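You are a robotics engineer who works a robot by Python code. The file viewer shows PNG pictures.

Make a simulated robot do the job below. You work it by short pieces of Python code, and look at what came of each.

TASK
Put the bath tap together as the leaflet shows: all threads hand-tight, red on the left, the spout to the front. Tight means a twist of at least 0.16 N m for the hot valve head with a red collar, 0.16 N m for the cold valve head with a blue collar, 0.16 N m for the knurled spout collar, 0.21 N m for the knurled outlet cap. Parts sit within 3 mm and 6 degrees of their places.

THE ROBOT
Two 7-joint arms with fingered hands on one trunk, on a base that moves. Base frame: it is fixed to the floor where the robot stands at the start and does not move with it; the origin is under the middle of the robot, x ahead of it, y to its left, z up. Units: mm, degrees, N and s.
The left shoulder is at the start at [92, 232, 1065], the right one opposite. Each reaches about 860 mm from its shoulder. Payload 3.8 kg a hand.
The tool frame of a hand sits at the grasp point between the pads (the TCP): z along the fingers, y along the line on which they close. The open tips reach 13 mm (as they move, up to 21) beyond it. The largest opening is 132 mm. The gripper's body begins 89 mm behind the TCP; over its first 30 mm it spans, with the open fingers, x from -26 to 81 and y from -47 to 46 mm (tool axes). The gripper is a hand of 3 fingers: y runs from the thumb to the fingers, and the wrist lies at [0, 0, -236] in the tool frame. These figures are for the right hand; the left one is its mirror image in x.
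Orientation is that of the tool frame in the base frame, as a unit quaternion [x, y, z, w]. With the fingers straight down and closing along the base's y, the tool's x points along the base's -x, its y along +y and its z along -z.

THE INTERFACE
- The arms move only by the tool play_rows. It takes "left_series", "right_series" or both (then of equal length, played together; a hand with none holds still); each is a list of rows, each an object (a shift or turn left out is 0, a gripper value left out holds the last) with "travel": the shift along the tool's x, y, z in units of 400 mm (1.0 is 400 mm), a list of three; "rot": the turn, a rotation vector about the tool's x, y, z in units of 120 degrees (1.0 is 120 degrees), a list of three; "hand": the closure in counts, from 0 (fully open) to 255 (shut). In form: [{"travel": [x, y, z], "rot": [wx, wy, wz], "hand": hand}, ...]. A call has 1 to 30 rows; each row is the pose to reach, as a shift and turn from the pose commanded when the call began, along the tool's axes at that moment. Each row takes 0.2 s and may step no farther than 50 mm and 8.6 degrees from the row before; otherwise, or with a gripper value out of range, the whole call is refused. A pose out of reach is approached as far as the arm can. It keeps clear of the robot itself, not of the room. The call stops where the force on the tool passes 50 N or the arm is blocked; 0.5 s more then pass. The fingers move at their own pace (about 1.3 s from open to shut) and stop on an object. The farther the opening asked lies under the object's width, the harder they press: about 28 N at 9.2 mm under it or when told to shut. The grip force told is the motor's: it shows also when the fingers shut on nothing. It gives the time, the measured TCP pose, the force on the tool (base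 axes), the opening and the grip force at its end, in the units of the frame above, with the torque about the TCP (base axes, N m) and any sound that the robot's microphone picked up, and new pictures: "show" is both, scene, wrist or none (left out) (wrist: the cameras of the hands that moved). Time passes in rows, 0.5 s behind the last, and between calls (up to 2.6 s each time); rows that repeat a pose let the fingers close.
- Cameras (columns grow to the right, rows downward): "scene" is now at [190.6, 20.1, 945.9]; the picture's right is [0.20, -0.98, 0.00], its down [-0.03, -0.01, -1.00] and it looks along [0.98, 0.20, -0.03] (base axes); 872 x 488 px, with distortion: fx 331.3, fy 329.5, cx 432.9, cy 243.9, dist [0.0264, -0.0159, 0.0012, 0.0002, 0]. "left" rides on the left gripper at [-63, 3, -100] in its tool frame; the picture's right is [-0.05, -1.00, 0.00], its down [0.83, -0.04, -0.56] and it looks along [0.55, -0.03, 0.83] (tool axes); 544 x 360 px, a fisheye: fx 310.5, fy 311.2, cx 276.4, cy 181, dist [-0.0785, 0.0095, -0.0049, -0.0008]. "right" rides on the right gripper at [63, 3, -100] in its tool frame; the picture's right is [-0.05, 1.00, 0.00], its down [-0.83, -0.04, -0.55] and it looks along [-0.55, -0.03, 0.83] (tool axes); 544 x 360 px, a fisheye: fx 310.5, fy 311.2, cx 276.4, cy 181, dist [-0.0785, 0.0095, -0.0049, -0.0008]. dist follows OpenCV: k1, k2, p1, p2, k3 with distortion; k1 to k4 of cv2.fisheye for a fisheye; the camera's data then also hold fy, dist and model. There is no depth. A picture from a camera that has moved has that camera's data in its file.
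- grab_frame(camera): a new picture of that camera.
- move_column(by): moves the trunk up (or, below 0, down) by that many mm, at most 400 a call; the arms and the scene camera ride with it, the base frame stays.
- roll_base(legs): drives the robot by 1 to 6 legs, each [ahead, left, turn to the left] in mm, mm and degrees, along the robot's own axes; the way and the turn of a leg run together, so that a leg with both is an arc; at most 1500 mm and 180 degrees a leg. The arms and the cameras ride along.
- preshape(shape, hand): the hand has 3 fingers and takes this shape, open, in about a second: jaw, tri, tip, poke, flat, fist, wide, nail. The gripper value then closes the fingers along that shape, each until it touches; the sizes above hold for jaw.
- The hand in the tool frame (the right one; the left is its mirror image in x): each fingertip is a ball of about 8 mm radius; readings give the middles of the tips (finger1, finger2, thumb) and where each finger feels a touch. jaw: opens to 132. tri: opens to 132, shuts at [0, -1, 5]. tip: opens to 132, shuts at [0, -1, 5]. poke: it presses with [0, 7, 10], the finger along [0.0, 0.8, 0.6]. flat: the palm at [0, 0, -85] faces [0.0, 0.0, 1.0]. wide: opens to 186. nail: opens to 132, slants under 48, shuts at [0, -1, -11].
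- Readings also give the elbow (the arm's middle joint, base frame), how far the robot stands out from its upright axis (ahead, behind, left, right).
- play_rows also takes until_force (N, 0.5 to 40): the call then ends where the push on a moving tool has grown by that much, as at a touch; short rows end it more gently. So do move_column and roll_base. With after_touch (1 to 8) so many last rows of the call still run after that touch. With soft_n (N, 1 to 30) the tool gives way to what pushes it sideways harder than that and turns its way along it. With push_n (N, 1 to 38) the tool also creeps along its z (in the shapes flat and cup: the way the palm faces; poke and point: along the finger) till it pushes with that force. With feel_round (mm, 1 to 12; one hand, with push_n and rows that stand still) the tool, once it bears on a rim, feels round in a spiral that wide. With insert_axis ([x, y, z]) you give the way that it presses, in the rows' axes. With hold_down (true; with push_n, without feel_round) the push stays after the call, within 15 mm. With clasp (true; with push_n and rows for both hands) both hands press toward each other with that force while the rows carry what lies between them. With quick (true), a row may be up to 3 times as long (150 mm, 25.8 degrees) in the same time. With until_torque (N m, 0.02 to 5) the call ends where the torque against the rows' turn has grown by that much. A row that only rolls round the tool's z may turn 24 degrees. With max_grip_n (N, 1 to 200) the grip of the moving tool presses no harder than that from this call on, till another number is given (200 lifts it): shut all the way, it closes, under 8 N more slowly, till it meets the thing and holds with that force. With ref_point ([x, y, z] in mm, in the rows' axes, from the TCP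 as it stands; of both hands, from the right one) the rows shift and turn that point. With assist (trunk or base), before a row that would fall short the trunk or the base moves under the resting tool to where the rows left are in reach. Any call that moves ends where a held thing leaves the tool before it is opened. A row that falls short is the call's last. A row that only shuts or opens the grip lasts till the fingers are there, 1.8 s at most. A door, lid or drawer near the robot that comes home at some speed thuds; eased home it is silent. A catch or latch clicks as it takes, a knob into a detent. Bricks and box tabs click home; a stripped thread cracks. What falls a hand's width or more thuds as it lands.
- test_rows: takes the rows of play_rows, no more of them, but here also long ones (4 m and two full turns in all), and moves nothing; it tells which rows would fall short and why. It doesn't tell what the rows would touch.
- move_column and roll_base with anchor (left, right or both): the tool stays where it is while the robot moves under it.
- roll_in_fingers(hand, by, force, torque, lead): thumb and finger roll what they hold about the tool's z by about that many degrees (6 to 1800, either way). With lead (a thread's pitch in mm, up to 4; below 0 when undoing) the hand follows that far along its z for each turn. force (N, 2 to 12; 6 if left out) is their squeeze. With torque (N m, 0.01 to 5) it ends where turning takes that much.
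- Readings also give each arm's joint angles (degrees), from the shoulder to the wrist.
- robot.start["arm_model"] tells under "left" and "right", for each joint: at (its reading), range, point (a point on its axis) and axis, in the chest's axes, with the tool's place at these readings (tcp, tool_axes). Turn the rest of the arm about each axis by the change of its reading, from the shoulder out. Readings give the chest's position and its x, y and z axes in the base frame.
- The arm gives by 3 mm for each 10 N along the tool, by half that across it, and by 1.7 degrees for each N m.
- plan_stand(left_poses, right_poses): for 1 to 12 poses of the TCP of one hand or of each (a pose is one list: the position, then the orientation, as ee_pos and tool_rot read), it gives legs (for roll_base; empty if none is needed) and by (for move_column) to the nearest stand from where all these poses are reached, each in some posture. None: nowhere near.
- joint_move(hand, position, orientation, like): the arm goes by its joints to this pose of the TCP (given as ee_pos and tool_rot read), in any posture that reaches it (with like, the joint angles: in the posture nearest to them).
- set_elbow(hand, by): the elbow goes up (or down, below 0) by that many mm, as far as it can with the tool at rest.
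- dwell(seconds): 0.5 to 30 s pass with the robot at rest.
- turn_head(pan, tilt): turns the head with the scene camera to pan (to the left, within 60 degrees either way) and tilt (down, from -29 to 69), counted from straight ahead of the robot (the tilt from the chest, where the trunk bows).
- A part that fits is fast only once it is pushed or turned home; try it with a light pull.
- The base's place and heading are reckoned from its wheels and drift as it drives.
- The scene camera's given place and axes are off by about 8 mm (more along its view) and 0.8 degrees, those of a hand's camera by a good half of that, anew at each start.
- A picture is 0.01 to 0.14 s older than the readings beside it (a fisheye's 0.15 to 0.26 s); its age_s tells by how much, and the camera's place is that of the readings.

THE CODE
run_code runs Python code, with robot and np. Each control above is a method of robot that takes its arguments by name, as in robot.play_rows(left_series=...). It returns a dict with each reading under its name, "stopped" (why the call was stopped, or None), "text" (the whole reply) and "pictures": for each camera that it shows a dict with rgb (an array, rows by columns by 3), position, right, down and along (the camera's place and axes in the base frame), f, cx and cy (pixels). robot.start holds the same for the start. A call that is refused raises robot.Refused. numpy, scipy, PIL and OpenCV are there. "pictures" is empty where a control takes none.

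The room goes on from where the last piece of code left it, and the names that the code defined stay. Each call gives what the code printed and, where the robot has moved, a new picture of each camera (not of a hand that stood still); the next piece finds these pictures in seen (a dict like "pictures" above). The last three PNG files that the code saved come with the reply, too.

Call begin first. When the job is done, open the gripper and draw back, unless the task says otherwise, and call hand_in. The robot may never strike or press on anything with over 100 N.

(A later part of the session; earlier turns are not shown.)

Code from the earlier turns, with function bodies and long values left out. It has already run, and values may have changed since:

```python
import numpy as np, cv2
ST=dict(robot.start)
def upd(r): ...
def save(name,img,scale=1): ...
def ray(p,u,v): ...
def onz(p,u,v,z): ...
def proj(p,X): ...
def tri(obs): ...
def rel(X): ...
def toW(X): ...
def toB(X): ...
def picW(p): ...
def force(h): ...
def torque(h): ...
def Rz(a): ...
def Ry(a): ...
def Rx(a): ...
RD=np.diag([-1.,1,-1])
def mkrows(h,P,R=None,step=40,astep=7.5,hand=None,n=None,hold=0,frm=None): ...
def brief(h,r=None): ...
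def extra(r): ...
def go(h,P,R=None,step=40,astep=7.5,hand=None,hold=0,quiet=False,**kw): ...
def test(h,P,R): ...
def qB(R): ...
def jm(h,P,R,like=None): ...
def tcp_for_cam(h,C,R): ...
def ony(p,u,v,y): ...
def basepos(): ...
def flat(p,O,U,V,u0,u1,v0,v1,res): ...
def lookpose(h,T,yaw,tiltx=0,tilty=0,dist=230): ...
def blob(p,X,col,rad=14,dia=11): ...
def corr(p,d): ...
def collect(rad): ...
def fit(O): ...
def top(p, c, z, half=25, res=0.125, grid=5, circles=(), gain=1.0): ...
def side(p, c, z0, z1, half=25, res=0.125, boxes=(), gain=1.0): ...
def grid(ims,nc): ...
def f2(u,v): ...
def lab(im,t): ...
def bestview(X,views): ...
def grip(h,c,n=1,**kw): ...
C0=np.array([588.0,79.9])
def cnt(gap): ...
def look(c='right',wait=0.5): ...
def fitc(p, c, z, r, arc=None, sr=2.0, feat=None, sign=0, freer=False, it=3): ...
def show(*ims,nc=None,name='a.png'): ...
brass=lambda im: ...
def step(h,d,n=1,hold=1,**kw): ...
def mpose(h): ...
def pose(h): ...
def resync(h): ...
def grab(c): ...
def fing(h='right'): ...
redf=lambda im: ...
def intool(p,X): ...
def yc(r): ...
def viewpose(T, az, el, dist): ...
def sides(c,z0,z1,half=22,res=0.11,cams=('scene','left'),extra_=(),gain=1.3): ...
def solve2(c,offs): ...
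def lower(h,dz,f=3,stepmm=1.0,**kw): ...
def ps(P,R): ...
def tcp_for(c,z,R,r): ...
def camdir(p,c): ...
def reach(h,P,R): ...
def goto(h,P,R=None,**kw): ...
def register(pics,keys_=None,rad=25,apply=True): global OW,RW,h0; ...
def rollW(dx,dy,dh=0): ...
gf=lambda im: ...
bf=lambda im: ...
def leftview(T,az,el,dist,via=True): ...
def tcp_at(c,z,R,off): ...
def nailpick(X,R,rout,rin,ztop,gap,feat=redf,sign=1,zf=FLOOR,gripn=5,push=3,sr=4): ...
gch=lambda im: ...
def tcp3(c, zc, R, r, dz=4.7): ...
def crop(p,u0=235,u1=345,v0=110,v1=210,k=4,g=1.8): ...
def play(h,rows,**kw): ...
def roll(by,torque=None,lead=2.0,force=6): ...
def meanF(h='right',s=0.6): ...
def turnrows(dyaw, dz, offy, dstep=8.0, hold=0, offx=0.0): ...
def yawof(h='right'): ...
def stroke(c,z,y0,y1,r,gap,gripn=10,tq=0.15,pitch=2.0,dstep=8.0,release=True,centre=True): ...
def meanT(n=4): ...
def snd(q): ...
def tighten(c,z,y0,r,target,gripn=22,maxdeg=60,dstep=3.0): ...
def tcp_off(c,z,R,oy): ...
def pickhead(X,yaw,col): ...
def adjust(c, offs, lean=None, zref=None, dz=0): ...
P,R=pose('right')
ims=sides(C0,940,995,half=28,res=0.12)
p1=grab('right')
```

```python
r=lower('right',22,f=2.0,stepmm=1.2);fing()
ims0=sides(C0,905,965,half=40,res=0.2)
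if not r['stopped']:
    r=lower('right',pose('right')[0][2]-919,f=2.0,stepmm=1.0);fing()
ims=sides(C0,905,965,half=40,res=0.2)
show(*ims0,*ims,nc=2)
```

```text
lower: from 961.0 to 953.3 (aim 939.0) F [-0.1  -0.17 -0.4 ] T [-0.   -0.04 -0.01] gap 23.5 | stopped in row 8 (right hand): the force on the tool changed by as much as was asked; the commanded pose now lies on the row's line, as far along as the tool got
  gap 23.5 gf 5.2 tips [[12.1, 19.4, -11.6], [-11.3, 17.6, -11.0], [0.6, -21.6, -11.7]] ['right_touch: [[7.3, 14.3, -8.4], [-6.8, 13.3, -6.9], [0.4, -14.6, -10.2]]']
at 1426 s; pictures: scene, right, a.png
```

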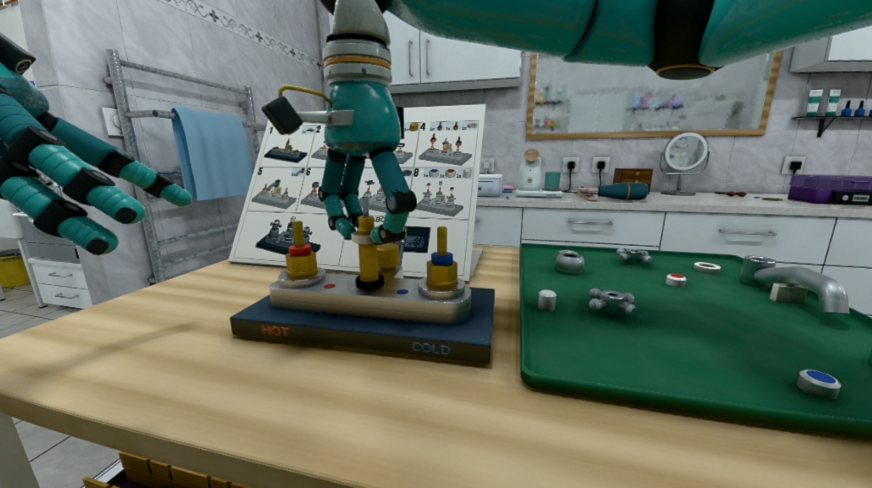

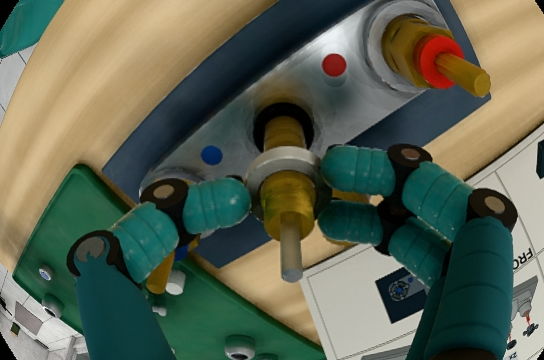

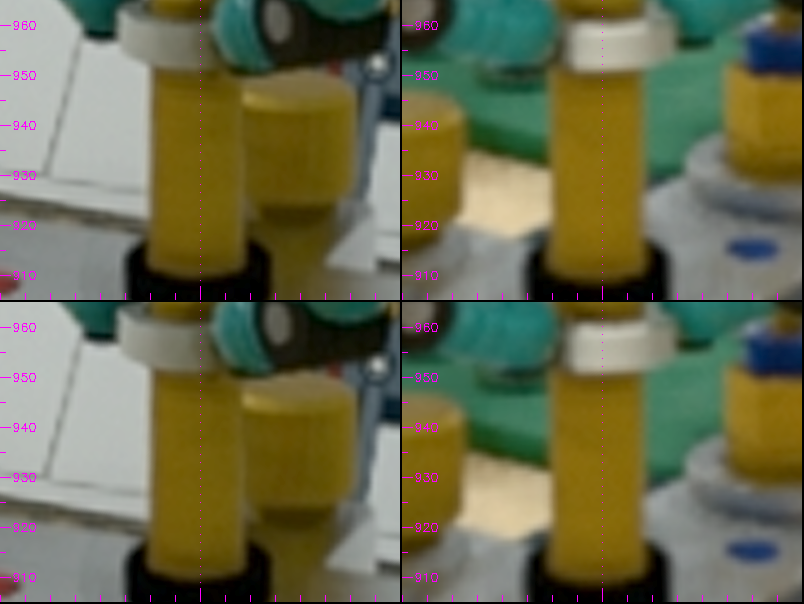

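```python
resync('right');print(pose('right')[0],meanF())
r=lower('right',14,f=3.0,stepmm=0.8);fing()
ims0=sides(C0,905,965,half=40,res=0.2)
if not r['stopped']:
    r=lower('right',pose('right')[0][2]-919,f=3.0,stepmm=0.8);fing()
ims=sides(C0,905,965,half=40,res=0.2)
show(*ims0,*ims,nc=2)
```

```text
[587.37  81.14 953.5 ] [-1.04  0.38  0.06]
lower: from 953.5 to 938.8 (aim 939.5) F [ 0.93 -0.99  0.9 ] T [-0.   -0.01  0.02] gap 23.6 | None
  gap 23.6 gf 5.2 tips [[12.1, 19.4, -11.6], [-11.8, 19.6, -10.8], [-0.3, -22.1, -12.5]] ['right_touch: [[7.2, 13.8, -9.1], [-7.5, 13.6, -8.9], [-0.2, -14.0, -10.8]]']
lower: from 938.8 to 918.7 (aim 919.0) F [-0.46  0.61  0.1 ] T [ 0.04  0.01 -0.03] gap 23.7 | None
  gap 23.7 gf 5.0 tips [[12.1, 19.4, -11.6], [-11.8, 19.6, -10.8], [-0.3, -22.1, -12.5]] ['right_touch: [[6.0, 14.3, -8.2], [-6.9, 12.9, -7.9], [0.4, -16.2, -11.2]]']
at 1437 s; pictures: scene, right, a.png
```

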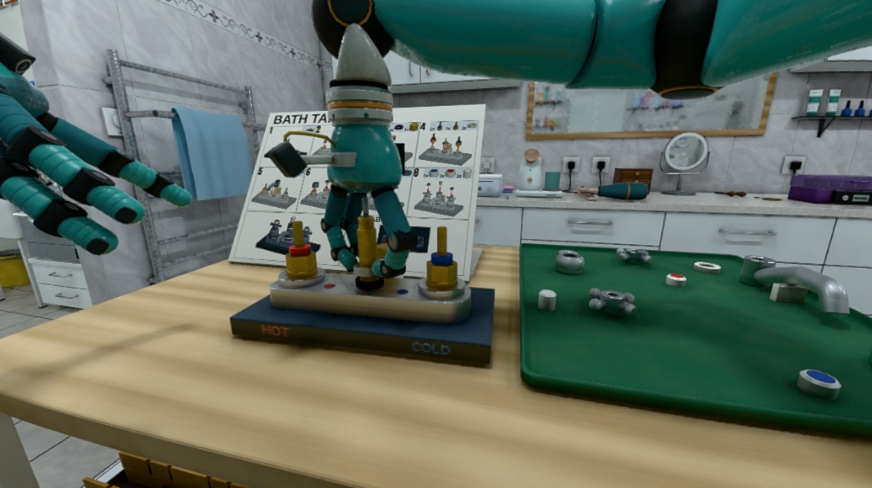

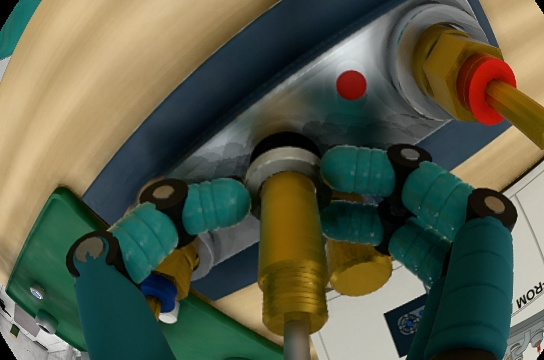

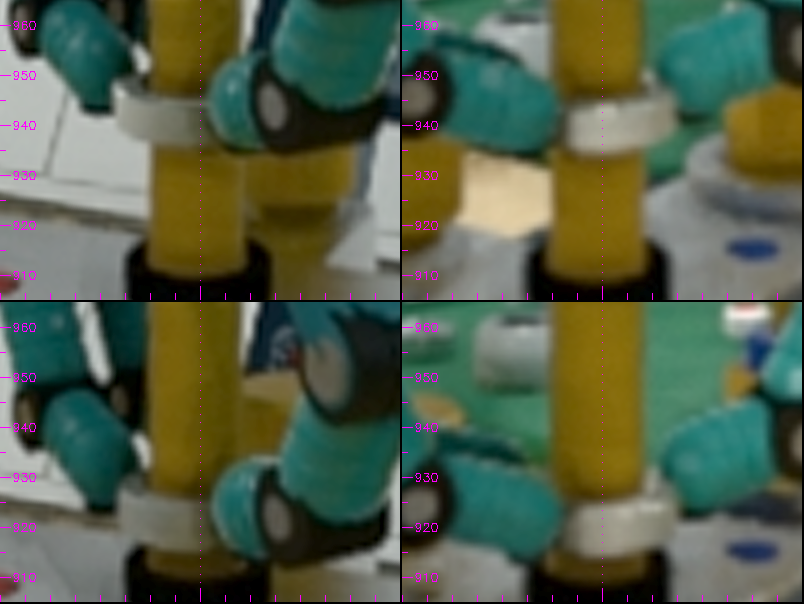

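```python
r=lower('right',2,f=3.0,stepmm=0.7)
r=grip('right',cnt(36),2);fing();extra(r)
ims0=sides(C0,900,950,half=30,res=0.15)
P,R=pose('right')
r=go('right',[P[0],P[1],1030],step=8,until_force=5)
ims=sides(C0,900,950,half=30,res=0.15)
show(*ims0,*ims,nc=2)
```

```text
lower: from 918.7 to 916.6 (aim 916.7) F [-0.79 -0.58  0.6 ] T [-0.   -0.01 -0.03] gap 23.7 | None
  gap 34.7 gf 0.0 tips [[12.0, 25.7, -11.2], [-11.8, 27.2, -11.1], [0.2, -26.6, -13.5]] []
  >> left_mean force: [-0.2, 0.23, 0.17] | right_mean force: [-0.07, -0.09, 0.07] | right joints allow a turn about the tool's z of: [120.0, -220.0] | stops so far: 1
right p [ 586.63   81.31 1030.45] z [ 0.    0.01 -1.  ] y [0.55 0.84 0.01] F [-0.83  0.36 -1.4 ] T [-0.03  0.01  0.01] gap 34.7 gf 0.0 stop None
  >> right joints allow a turn about the tool's z of: [120.0, -220.0] | stops so far: 1
at 1445 s; pictures: scene, right, a.png
```

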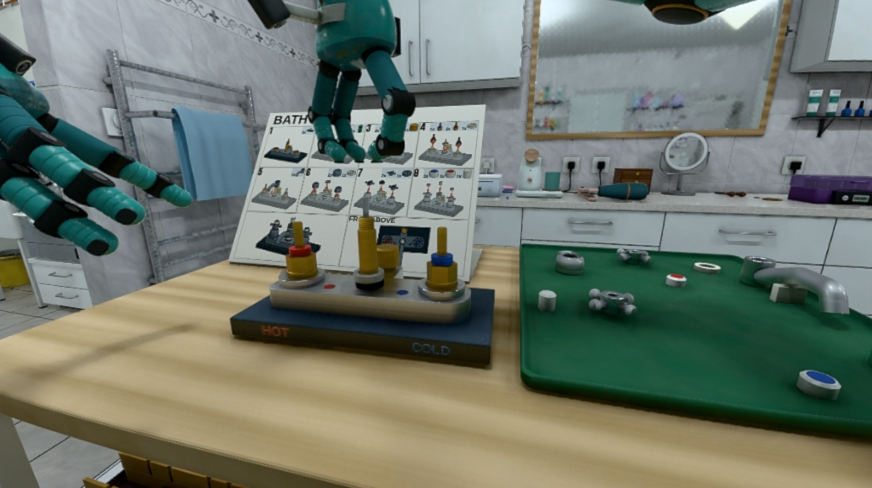

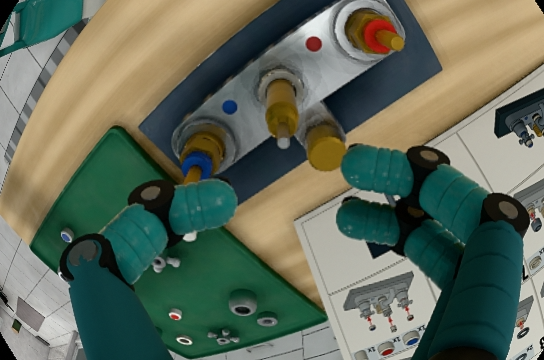

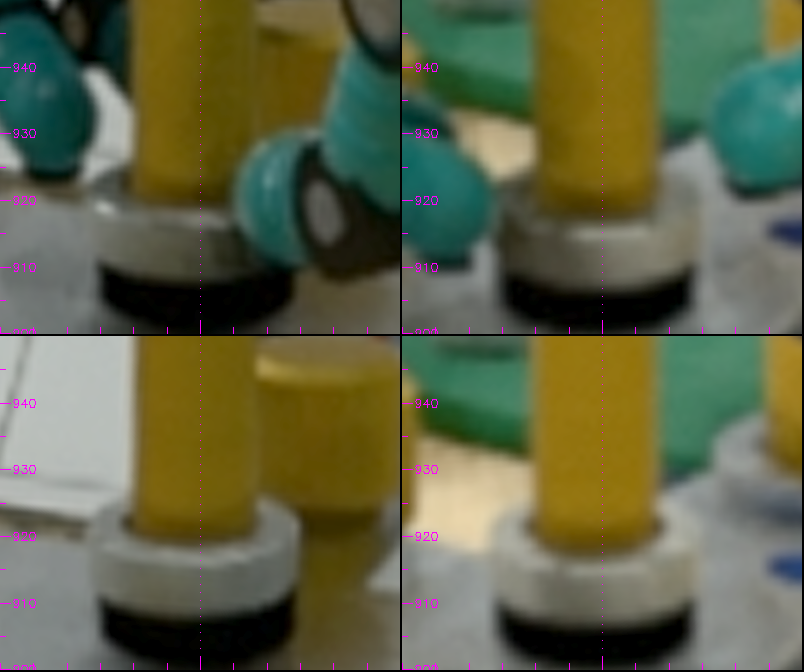

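```python
P,R=pose('right')
goto('right',[640,-150,1040],Rz(-20)@RD,step=30)
r=upd(robot.preshape(shape='tip',hand='right'));resync('right')
grip('right',cnt(70),1,max_grip_n=30)
goto('right',[770,-395,975],Rz(0)@RD,step=30)
pA=look()
ps=grab('scene')
SP=np.array([819,-394.])
show(top(pA,[765,-395],890,half=90,res=0.3,grid=10,gain=1.3),side(ps,[765,-395],850,930,half=75,res=0.2,gain=1.2))
```

```text
at 1455 s; pictures: scene, right, a.png
```

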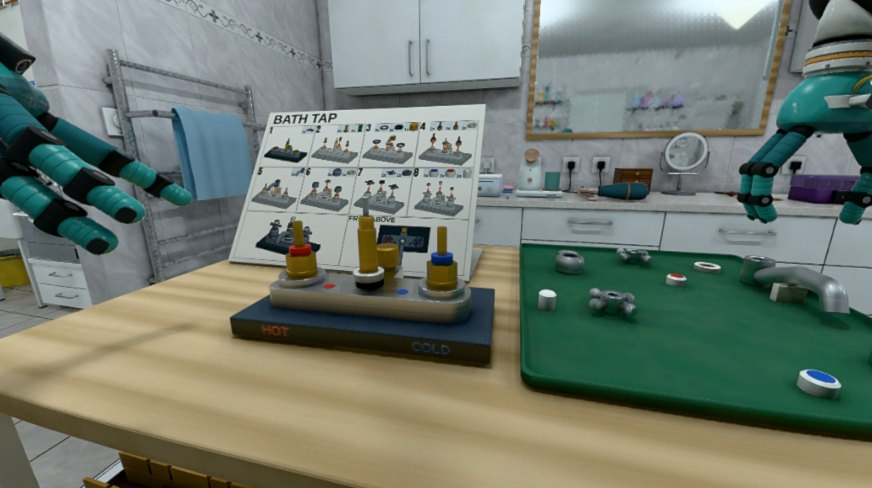

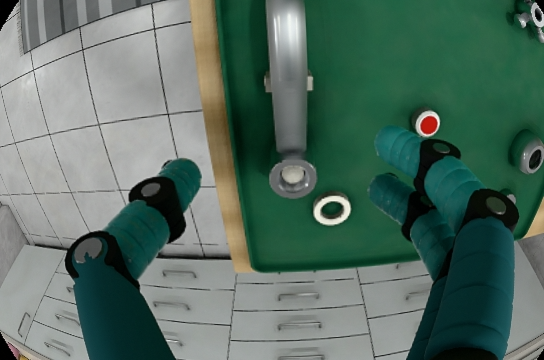

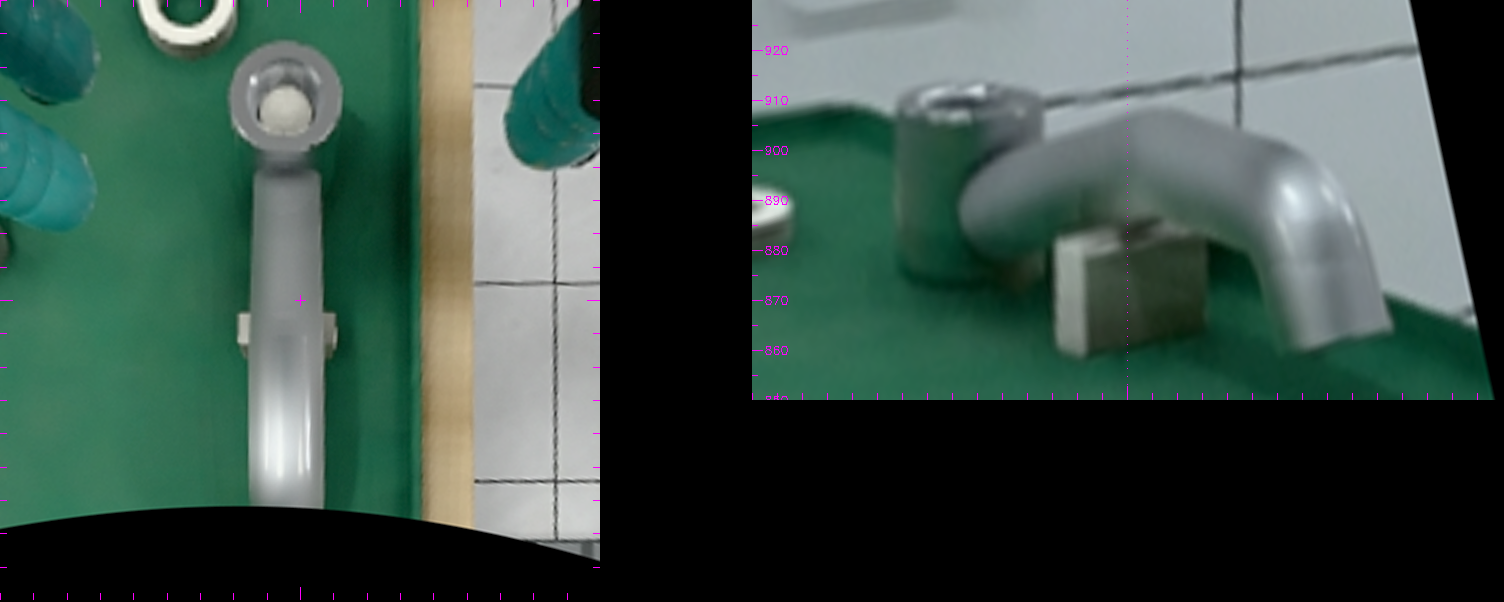

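```python
c,rr,e=fitc(pA,SP,901,16,feat=lambda im:im[...,2]-im[...,1],sign=-1,sr=4,arc=(0,130),freer=True);print('hub',c,rr,e)
R=Rz(-90)@Ry(20)@RD
print(R.round(2))
Cc=np.array([765,-394,885.])
al=R@np.array([-0.55,-0.03,0.83]);print(al)
P=tcp_for_cam('right',Cc-al*190,R);print(P)
```

```text
hub [ 818.3  -390.85] 16.075459887130776 0.15142908369292518
[[-0.    1.   -0.  ]
 [ 0.94  0.    0.34]
 [ 0.34  0.   -0.94]]
[-0.03 -0.23 -0.97]
[ 767.7  -374.74  953.41]
at 1455 s; pictures: none, as the robot has not moved
```

```python
SP=c.copy()
grip('right',cnt(125),1)
goto('right',[765,-295,975],Rz(-90)@RD,step=30)
goto('right',[765,-295,925],Rz(-90)@RD,step=20)
pB=look()
im=np.ascontiguousarray(flat(pB,np.array([0,SP[1],0.]),np.array([-1.,0,0]),np.array([0,0,1.]),-850,-670,850,930,0.15))
im=(255*(im/255.)**(1/1.3)).astype(np.uint8)
for x in range(680,850,10):
    k=int((850-x)/0.15);cv2.line(im,(k,0),(k,10),(255,0,255),1);cv2.putText(im,str(x),(k-12,24),cv2.FONT_HERSHEY_SIMPLEX,0.4,(255,0,255),1)
for z in range(860,930,10):
    k=int((930-z)/0.15);cv2.line(im,(0,k),(10,k),(255,0,255),1);cv2.putText(im,str(z),(12,k+4),cv2.FONT_HERSHEY_SIMPLEX,0.4,(255,0,255),1)
print(pB['position'])
show(im)
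```

```text
goto right [ 765.61 -295.85  974.86] err [ 0.61 -0.85 -0.14] ang 0.26 None
[ 765.43 -230.61 1023.77]
at 1463 s; pictures: scene, right, a.png
```

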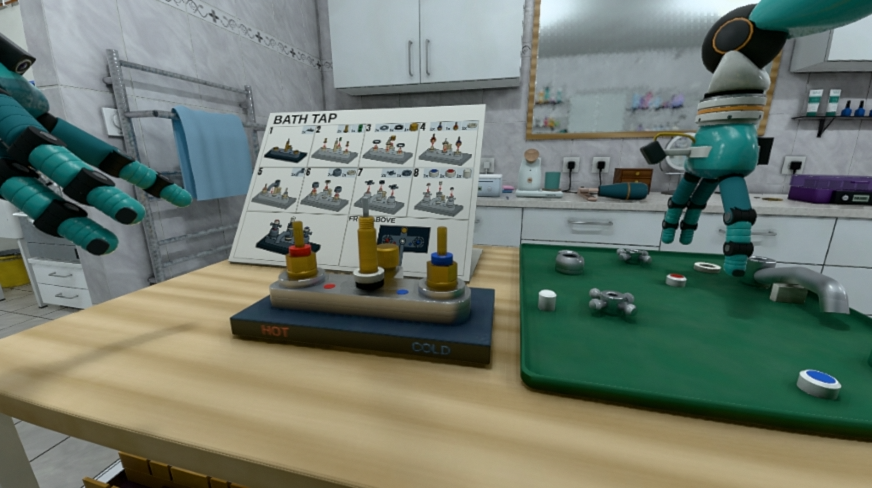

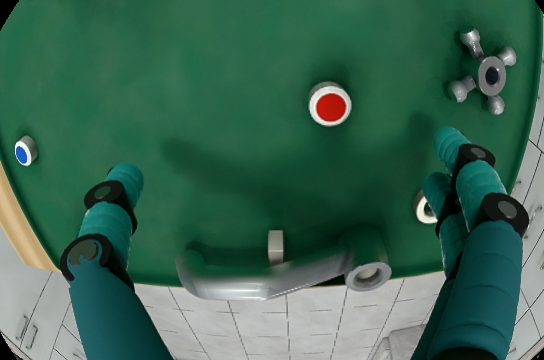

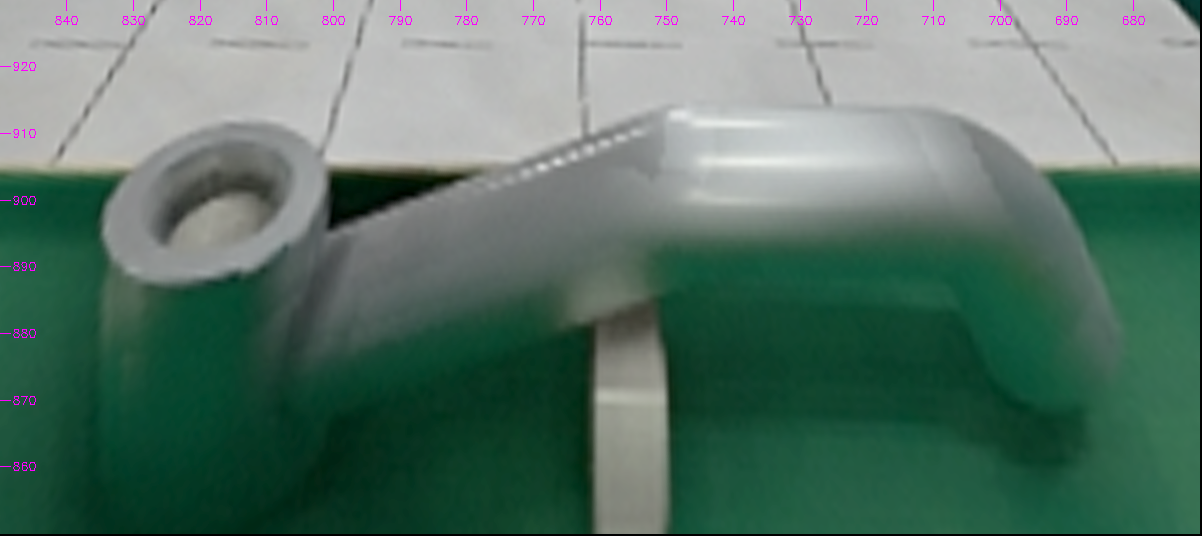

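```python
goto('right',[765,-295,975],Rz(-90)@RD,step=20)
r=upd(robot.preshape(shape='jaw',hand='right'));resync('right')
goto('right',[700,-250,975],Rz(-30)@RD,step=30)
grip('right',cnt(21),2);fing()
upd(robot.dwell(seconds=0.5));ps=grab('scene');P=pose('right')[0]
show(side(ps,P,P[2]-25,P[2]+100,half=75,res=0.2,gain=1.3))
```

```text
gap 20.5 gf 0.0 tips [[12.5, 17.9, 5.5], [-11.5, 17.5, 4.9], [0.4, -19.7, 3.8]] []
at 1472 s; pictures: scene, right, a.png
```

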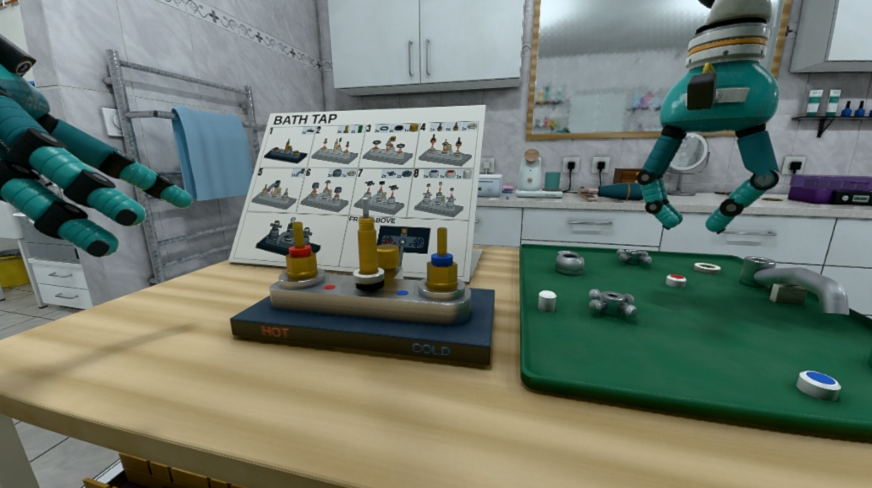

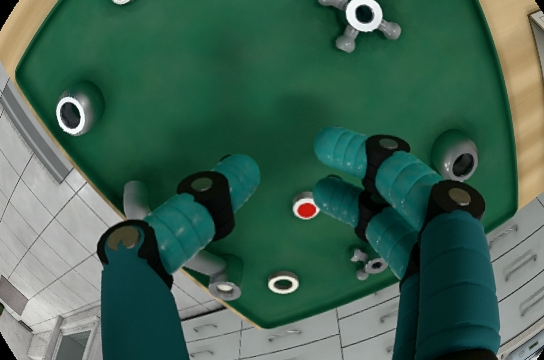

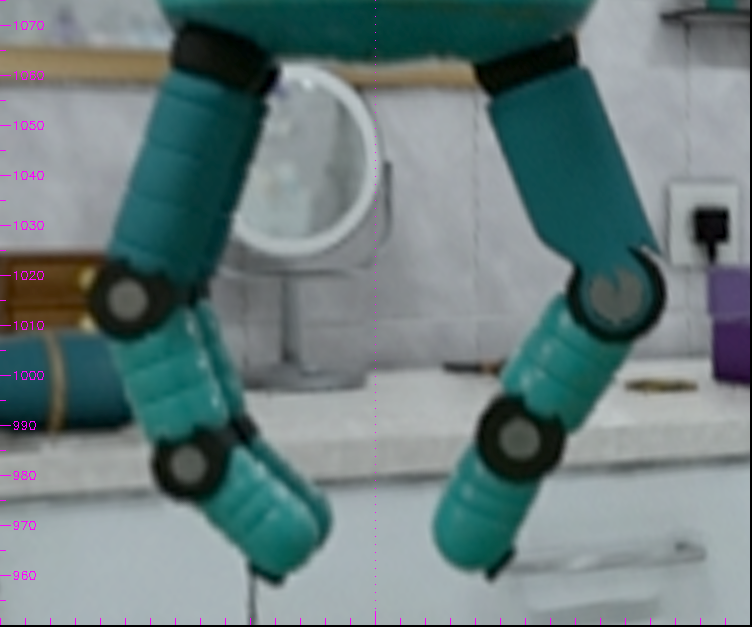

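```python
RS=Ry(19)@RD;print(RS.round(3))
G=np.array([774,-391.0,891.7])
PS=G-RS@np.array([0,-0.9,3.7]);print(PS)
grip('right',cnt(46),1)
for P_,R_ in ((PS+[0,0,70],RS),(PS,RS),(np.array([C0[0]-44,C0[1]-2,1050]),Rz(2.6)@RS),(np.array([C0[0]-44,C0[1]-2,950]),Rz(2.6)@RS)):
    print(reach('right',P_,R_))
```

```text
[[-0.95  0.   -0.33]
 [ 0.    1.    0.  ]
 [ 0.33  0.   -0.95]]
[ 775.2 -390.1  895.2]
(True, 'every row is in reach')
(True, 'every row is in reach')
(True, 'every row is in reach')
(True, 'every row is in reach')
at 1472 s; pictures: scene, right
```

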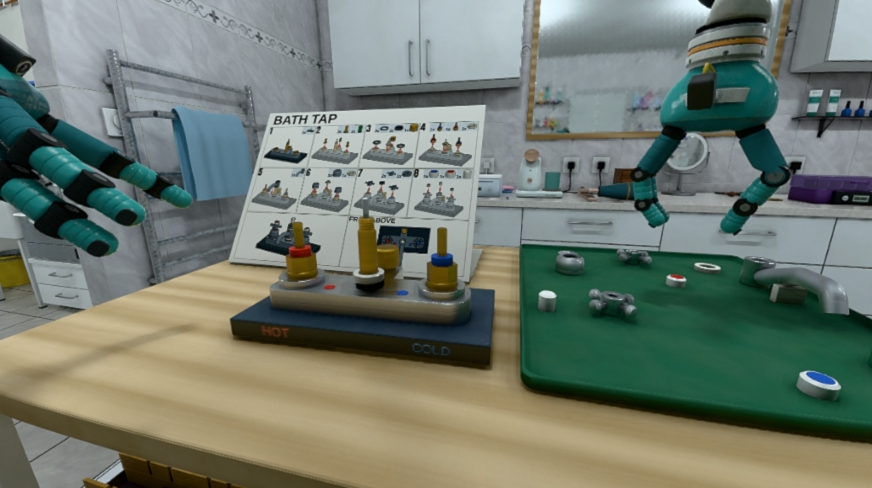

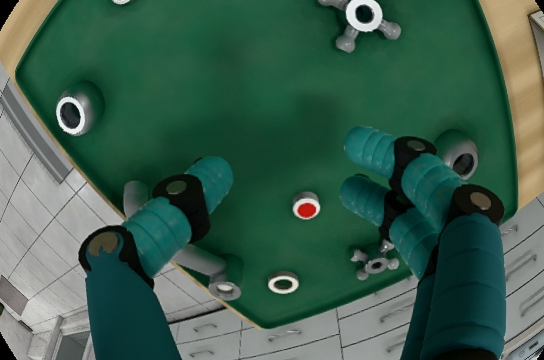

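```python
goto('right',PS-RS[:,2]*70,RS,step=25)
goto('right',PS-RS[:,2]*30,RS,step=10)
p=look()
c,rr,e=fitc(p,SP,901,16,feat=lambda im:im[...,2]-im[...,1],sign=-1,sr=3,arc=(0,130),freer=True);print('hub',c,rr,e)
cB,rr,e=fitc(pB,SP,901,10,sr=2,freer=True);print('hubB',cB,rr,e)
for z in (899,900,901,902):
    print(z,fitc(pB,SP,z,10,sr=2,freer=True),fitc(p,SP,z,10,sr=2,freer=True))
ps=grab('scene')
show(top(p,[775,-391],892,half=65,res=0.22,grid=10,gain=1.3),side(ps,G,860,950,half=60,res=0.2,gain=1.2))
```

```text
hub [ 818.81 -391.69] 16.0470945896951 0.10504440940572216
hubB [ 817.3  -391.14] 10.783391677939436 0.1858089515425474
899 (array([ 817.03, -390.04]), np.float64(8.796361209673382), 0.439903541574215) (array([ 816.49, -391.76]), np.float64(8.185878274733943), 0.21290581841975964)
900 (array([ 817.75, -392.45]), np.float64(10.878063573208967), 0.18763004032893443) (array([ 819.11, -391.68]), np.float64(9.94016339041195), 0.14694586306508572)
901 (array([ 817.3 , -391.14]), np.float64(10.783391677939436), 0.1858089515425474) (array([ 818.65, -391.68]), np.float64(9.869571158883264), 0.1432044912699933)
902 (array([ 816.9 , -389.83]), np.float64(10.709093761816725), 0.19509006372674503) (array([ 818.19, -391.67]), np.float64(9.792830410395622), 0.16738099200872203)
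at 1478 s; pictures: scene, right, a.png
```

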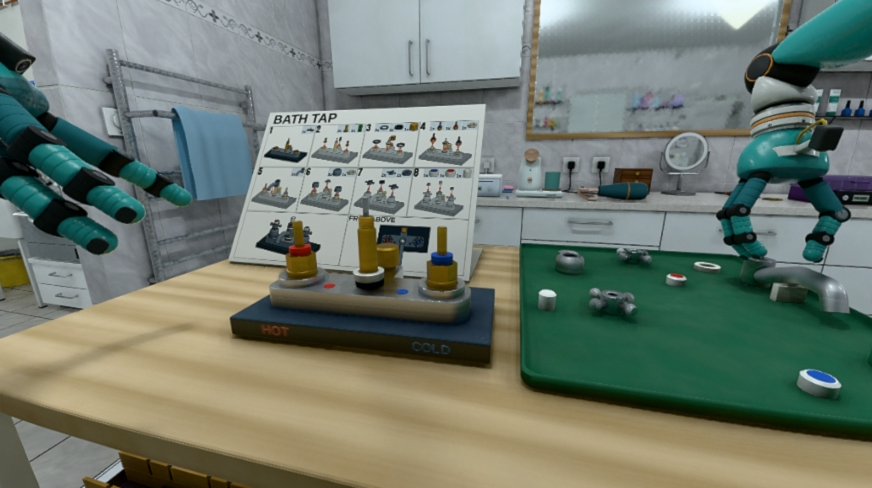

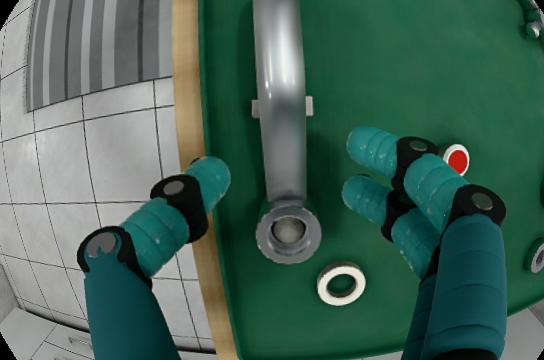

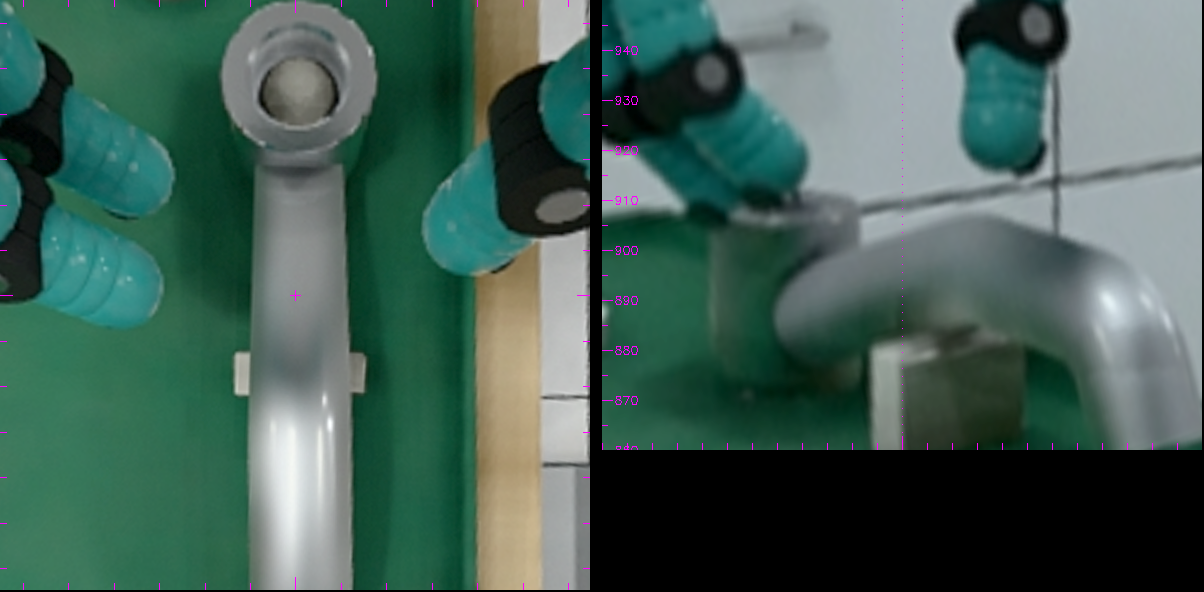

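```python
G=np.array([774.6,-392.0,891.2]);PS=G-RS@np.array([0,-0.9,3.7])
goto('right',PS-RS[:,2]*12,RS,step=6)
r=go('right',PS,RS,step=2,until_force=4,hold=1)
grip('right',cnt(27),1)
r=grip('right',255,3,max_grip_n=22);brief('right');fing()
F0=meanF();print(F0)
pg=look()
r=step('right',[0,0,8],n=5);fing();F1=meanF();print(F1,torque('right'))
pg2=look()
ps=grab('scene')
show(crop(pg,190,390,100,330,2,1.3),crop(pg2,190,390,100,330,2,1.3),side(ps,G,860,950,half=60,res=0.2,gain=1.2))
```

```text
right p [ 776.03 -391.26  894.6 ] z [-0.33 -0.   -0.95] y [ 0.  1. -0.] F [-0.66  0.26 -0.2 ] T [-0.04 -0.    0.04] gap 46.6 gf 0.1 stop None
  >> right joints allow a turn about the tool's z of: [240.0, -100.0] | stops so far: 1
right p [ 776.03 -391.26  894.6 ] z [-0.33 -0.   -0.95] y [ 0.  1. -0.] F [-1.25  1.64 -0.1 ] T [ 0.02  0.05 -0.04] gap 18.1 gf 22.0 stop None
  gap 18.1 gf 22.0 tips [[12.3, 16.3, 5.2], [-12.0, 15.7, 5.2], [0.2, -15.7, 3.3]] ['right_touch: [[11.5, 12.1, 5.7], [-11.0, 11.7, 3.3], [-0.2, -9.7, 2.5]]']
[-0.81  2.07 -0.15]
  gap 17.8 gf 21.8 tips [[12.3, 16.3, 5.2], [-12.0, 15.7, 5.2], [0.2, -15.7, 3.3]] ['right_touch: [[12.1, 10.5, 4.3], [-11.5, 11.7, 3.8], [-0.7, -9.5, 2.8]]']
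[-1.43 -0.47 -2.5 ] [-0.03 -0.01  0.01]
at 1488 s; pictures: scene, right, a.png
```

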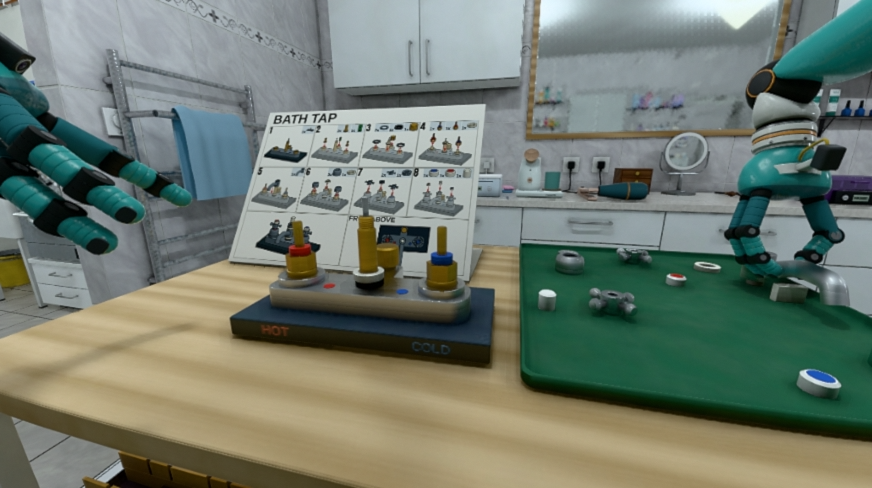

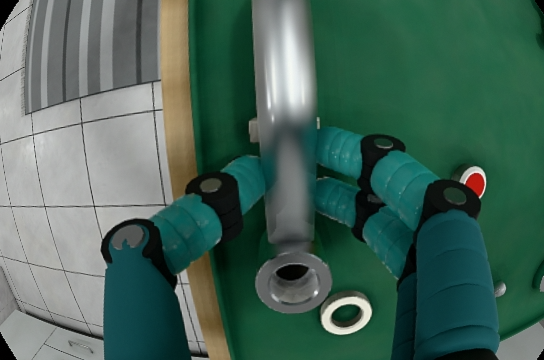

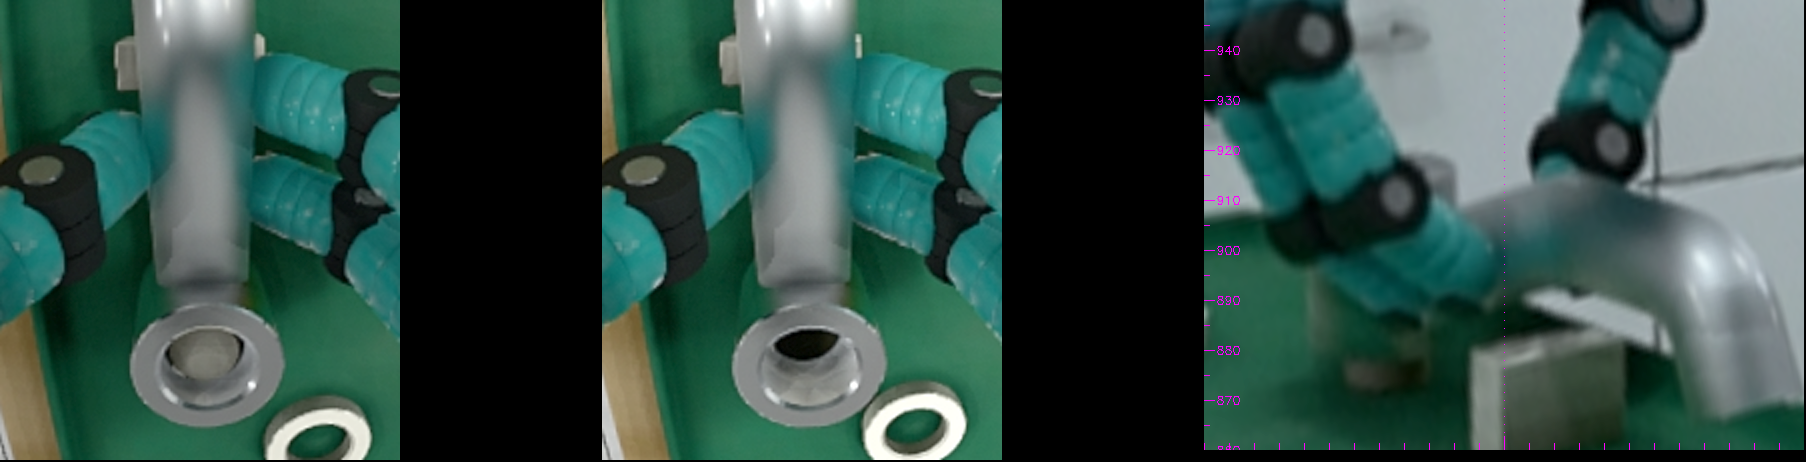

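```python
step('right',[-0.4,0,0])
r=step('right',[0,0,34],n=14,until_force=6);brief('right',r);fing();print(meanF(),torque('right'))
pg3=look();ps=grab('scene')
show(crop(pg,190,390,100,330,2,1.3),crop(pg3,190,390,100,330,2,1.3),side(ps,G,870,970,half=60,res=0.2,gain=1.2))
```

```text
right p [ 775.38 -391.01  936.86] z [-0.32  0.   -0.95] y [ 0.  1. -0.] F [-0.36 -0.83 -1.6 ] T [ 0.01 -0.06 -0.02] gap 17.4 gf 22.2 stop None
  gap 17.4 gf 22.2 tips [[12.3, 16.3, 5.2], [-12.0, 15.7, 5.2], [0.2, -15.7, 3.3]] ['right_touch: [[12.1, 11.8, 4.2], [-12.1, 10.6, 4.2], [-0.8, -9.4, 2.6]]']
[ 0.15  0.14 -2.12] [-0.03  0.01 -0.01]
at 1493 s; pictures: scene, right, a.png
```

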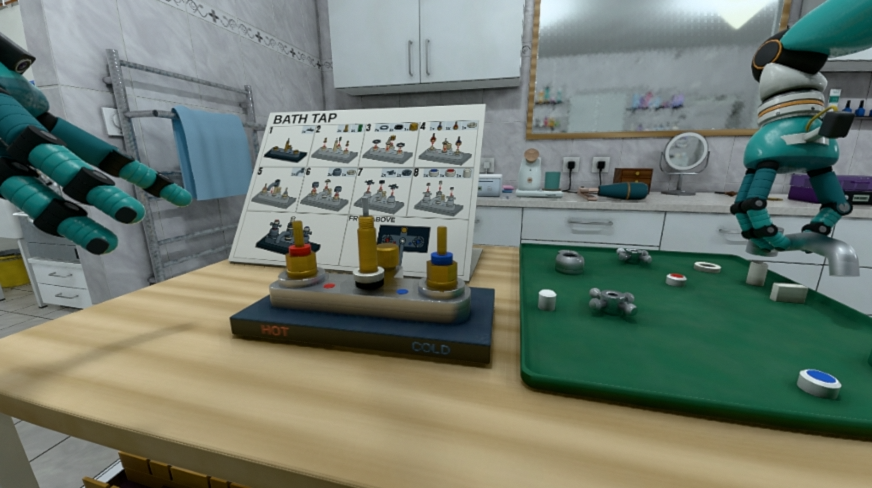

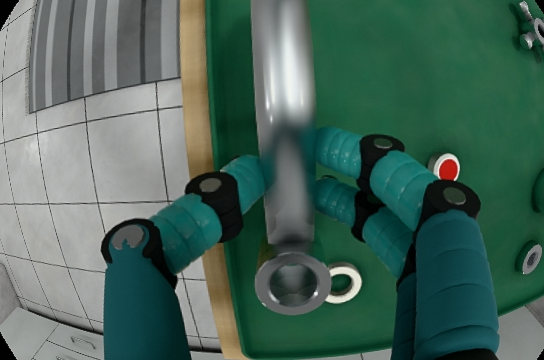

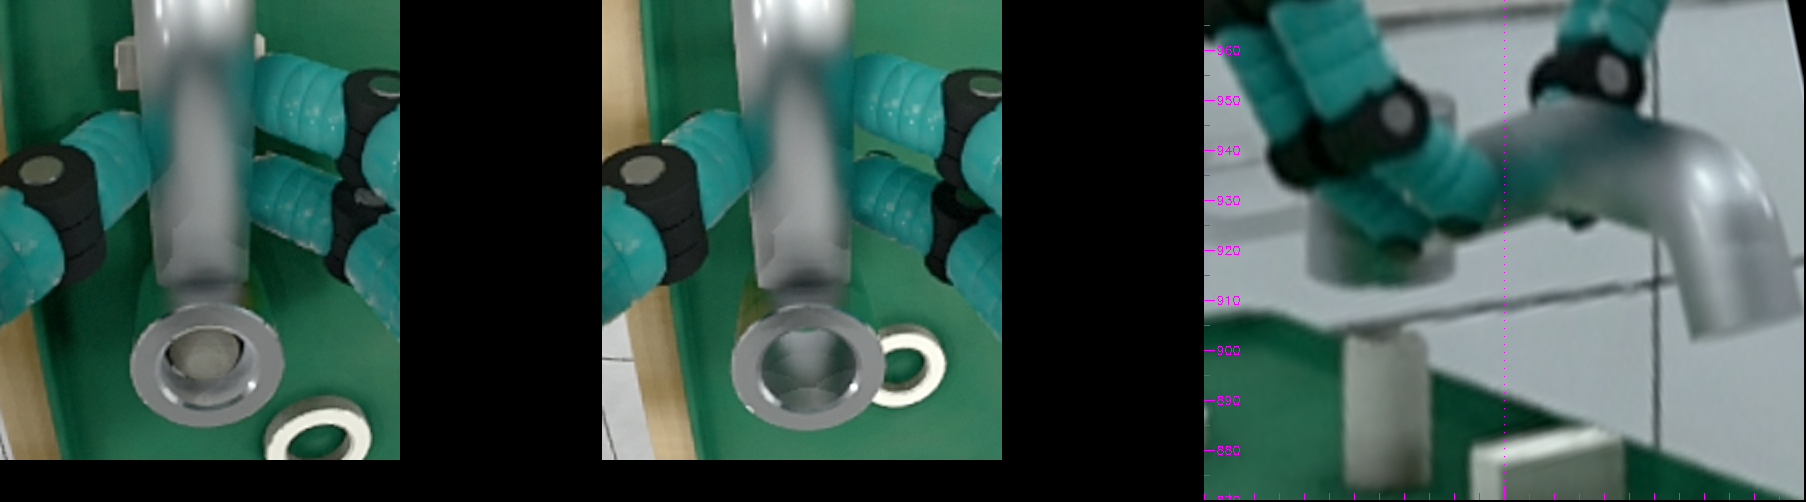

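```python
Pl,Rl=pose('left');print('left tips',[(Pl+Rl@np.array(t)).round() for t in ST['left_fingertips']])
P,R=pose('right')
go('right',[P[0],P[1],1048],step=15,quiet=True)
RT=Rz(2.3)@RS;off=Rz(2.3)@np.array([42.7,-0.4,0])
PT=np.array([C0[0],C0[1],1048])-off
goto('right',PT,RT,step=22);fing()
goto('right',PT-[0,0,11],RT,step=4)
ims=sides(C0,960,1055,half=32,res=0.16)
p=grab('right')
show(*ims,crop(p,190,390,100,330,2,1.3))
```

```text
left tips [array([418., 168., 990.]), array([ 428.,  156., 1007.]), array([ 540.,  253., 1000.])]
  gap 17.4 gf 21.1 tips [[12.3, 16.3, 5.2], [-12.0, 15.7, 5.2], [0.2, -15.7, 3.3]] ['right_touch: [[11.4, 10.2, 3.8], [-11.3, 11.1, 3.7], [0.3, -10.0, 3.1]]']
at 1504 s; pictures: scene, right, a.png
```

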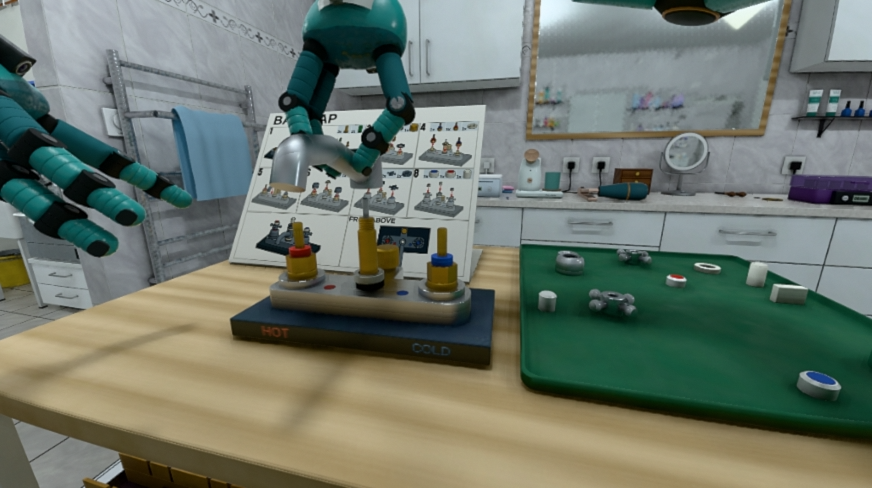

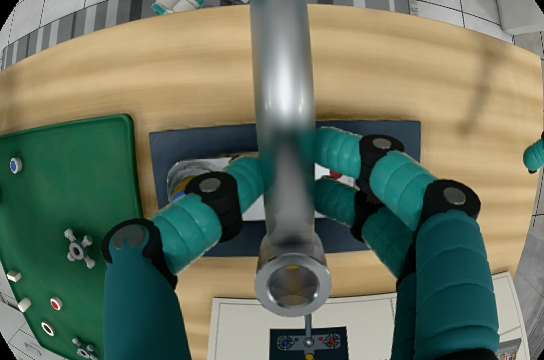

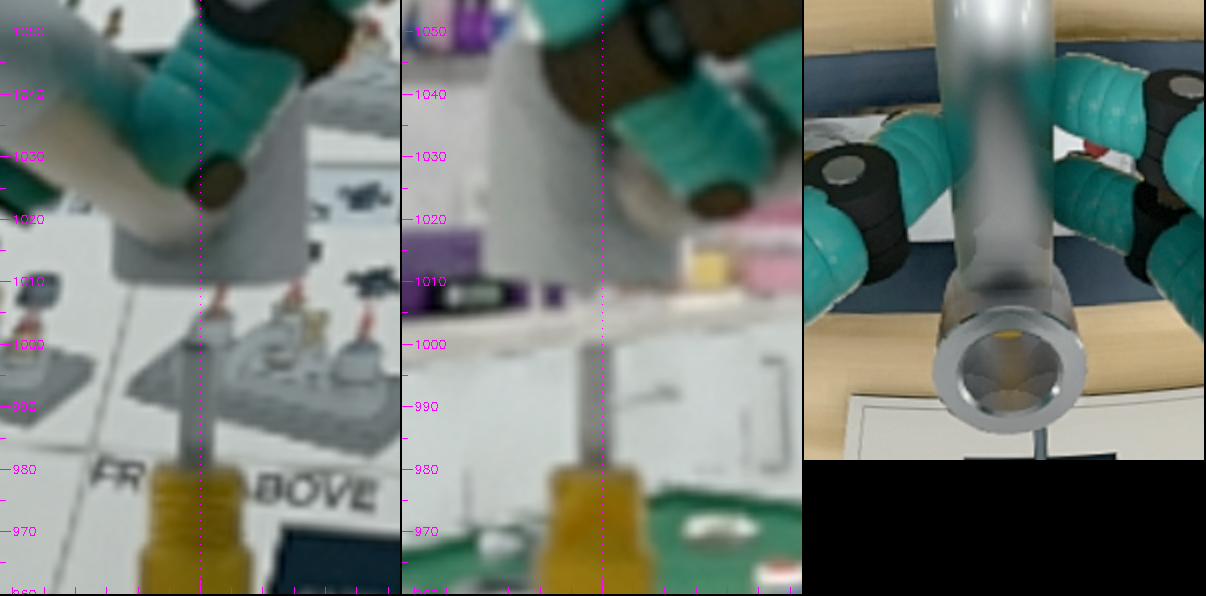

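```python
adjust(C0,{'scene':2.15,'left':-2.6})
r=lower('right',25,f=3,stepmm=2)
ims=sides(C0,955,1030,half=26,res=0.1,gain=1.1)
show(*ims)
```

```text
shift [-3.79  0.55]
lower: from 1037.6 to 1012.6 (aim 1012.6) F [ 0.06  0.31 -1.5 ] T [-0.   -0.02  0.  ] gap 17.4 | None
at 1508 s; pictures: scene, right, a.png
```

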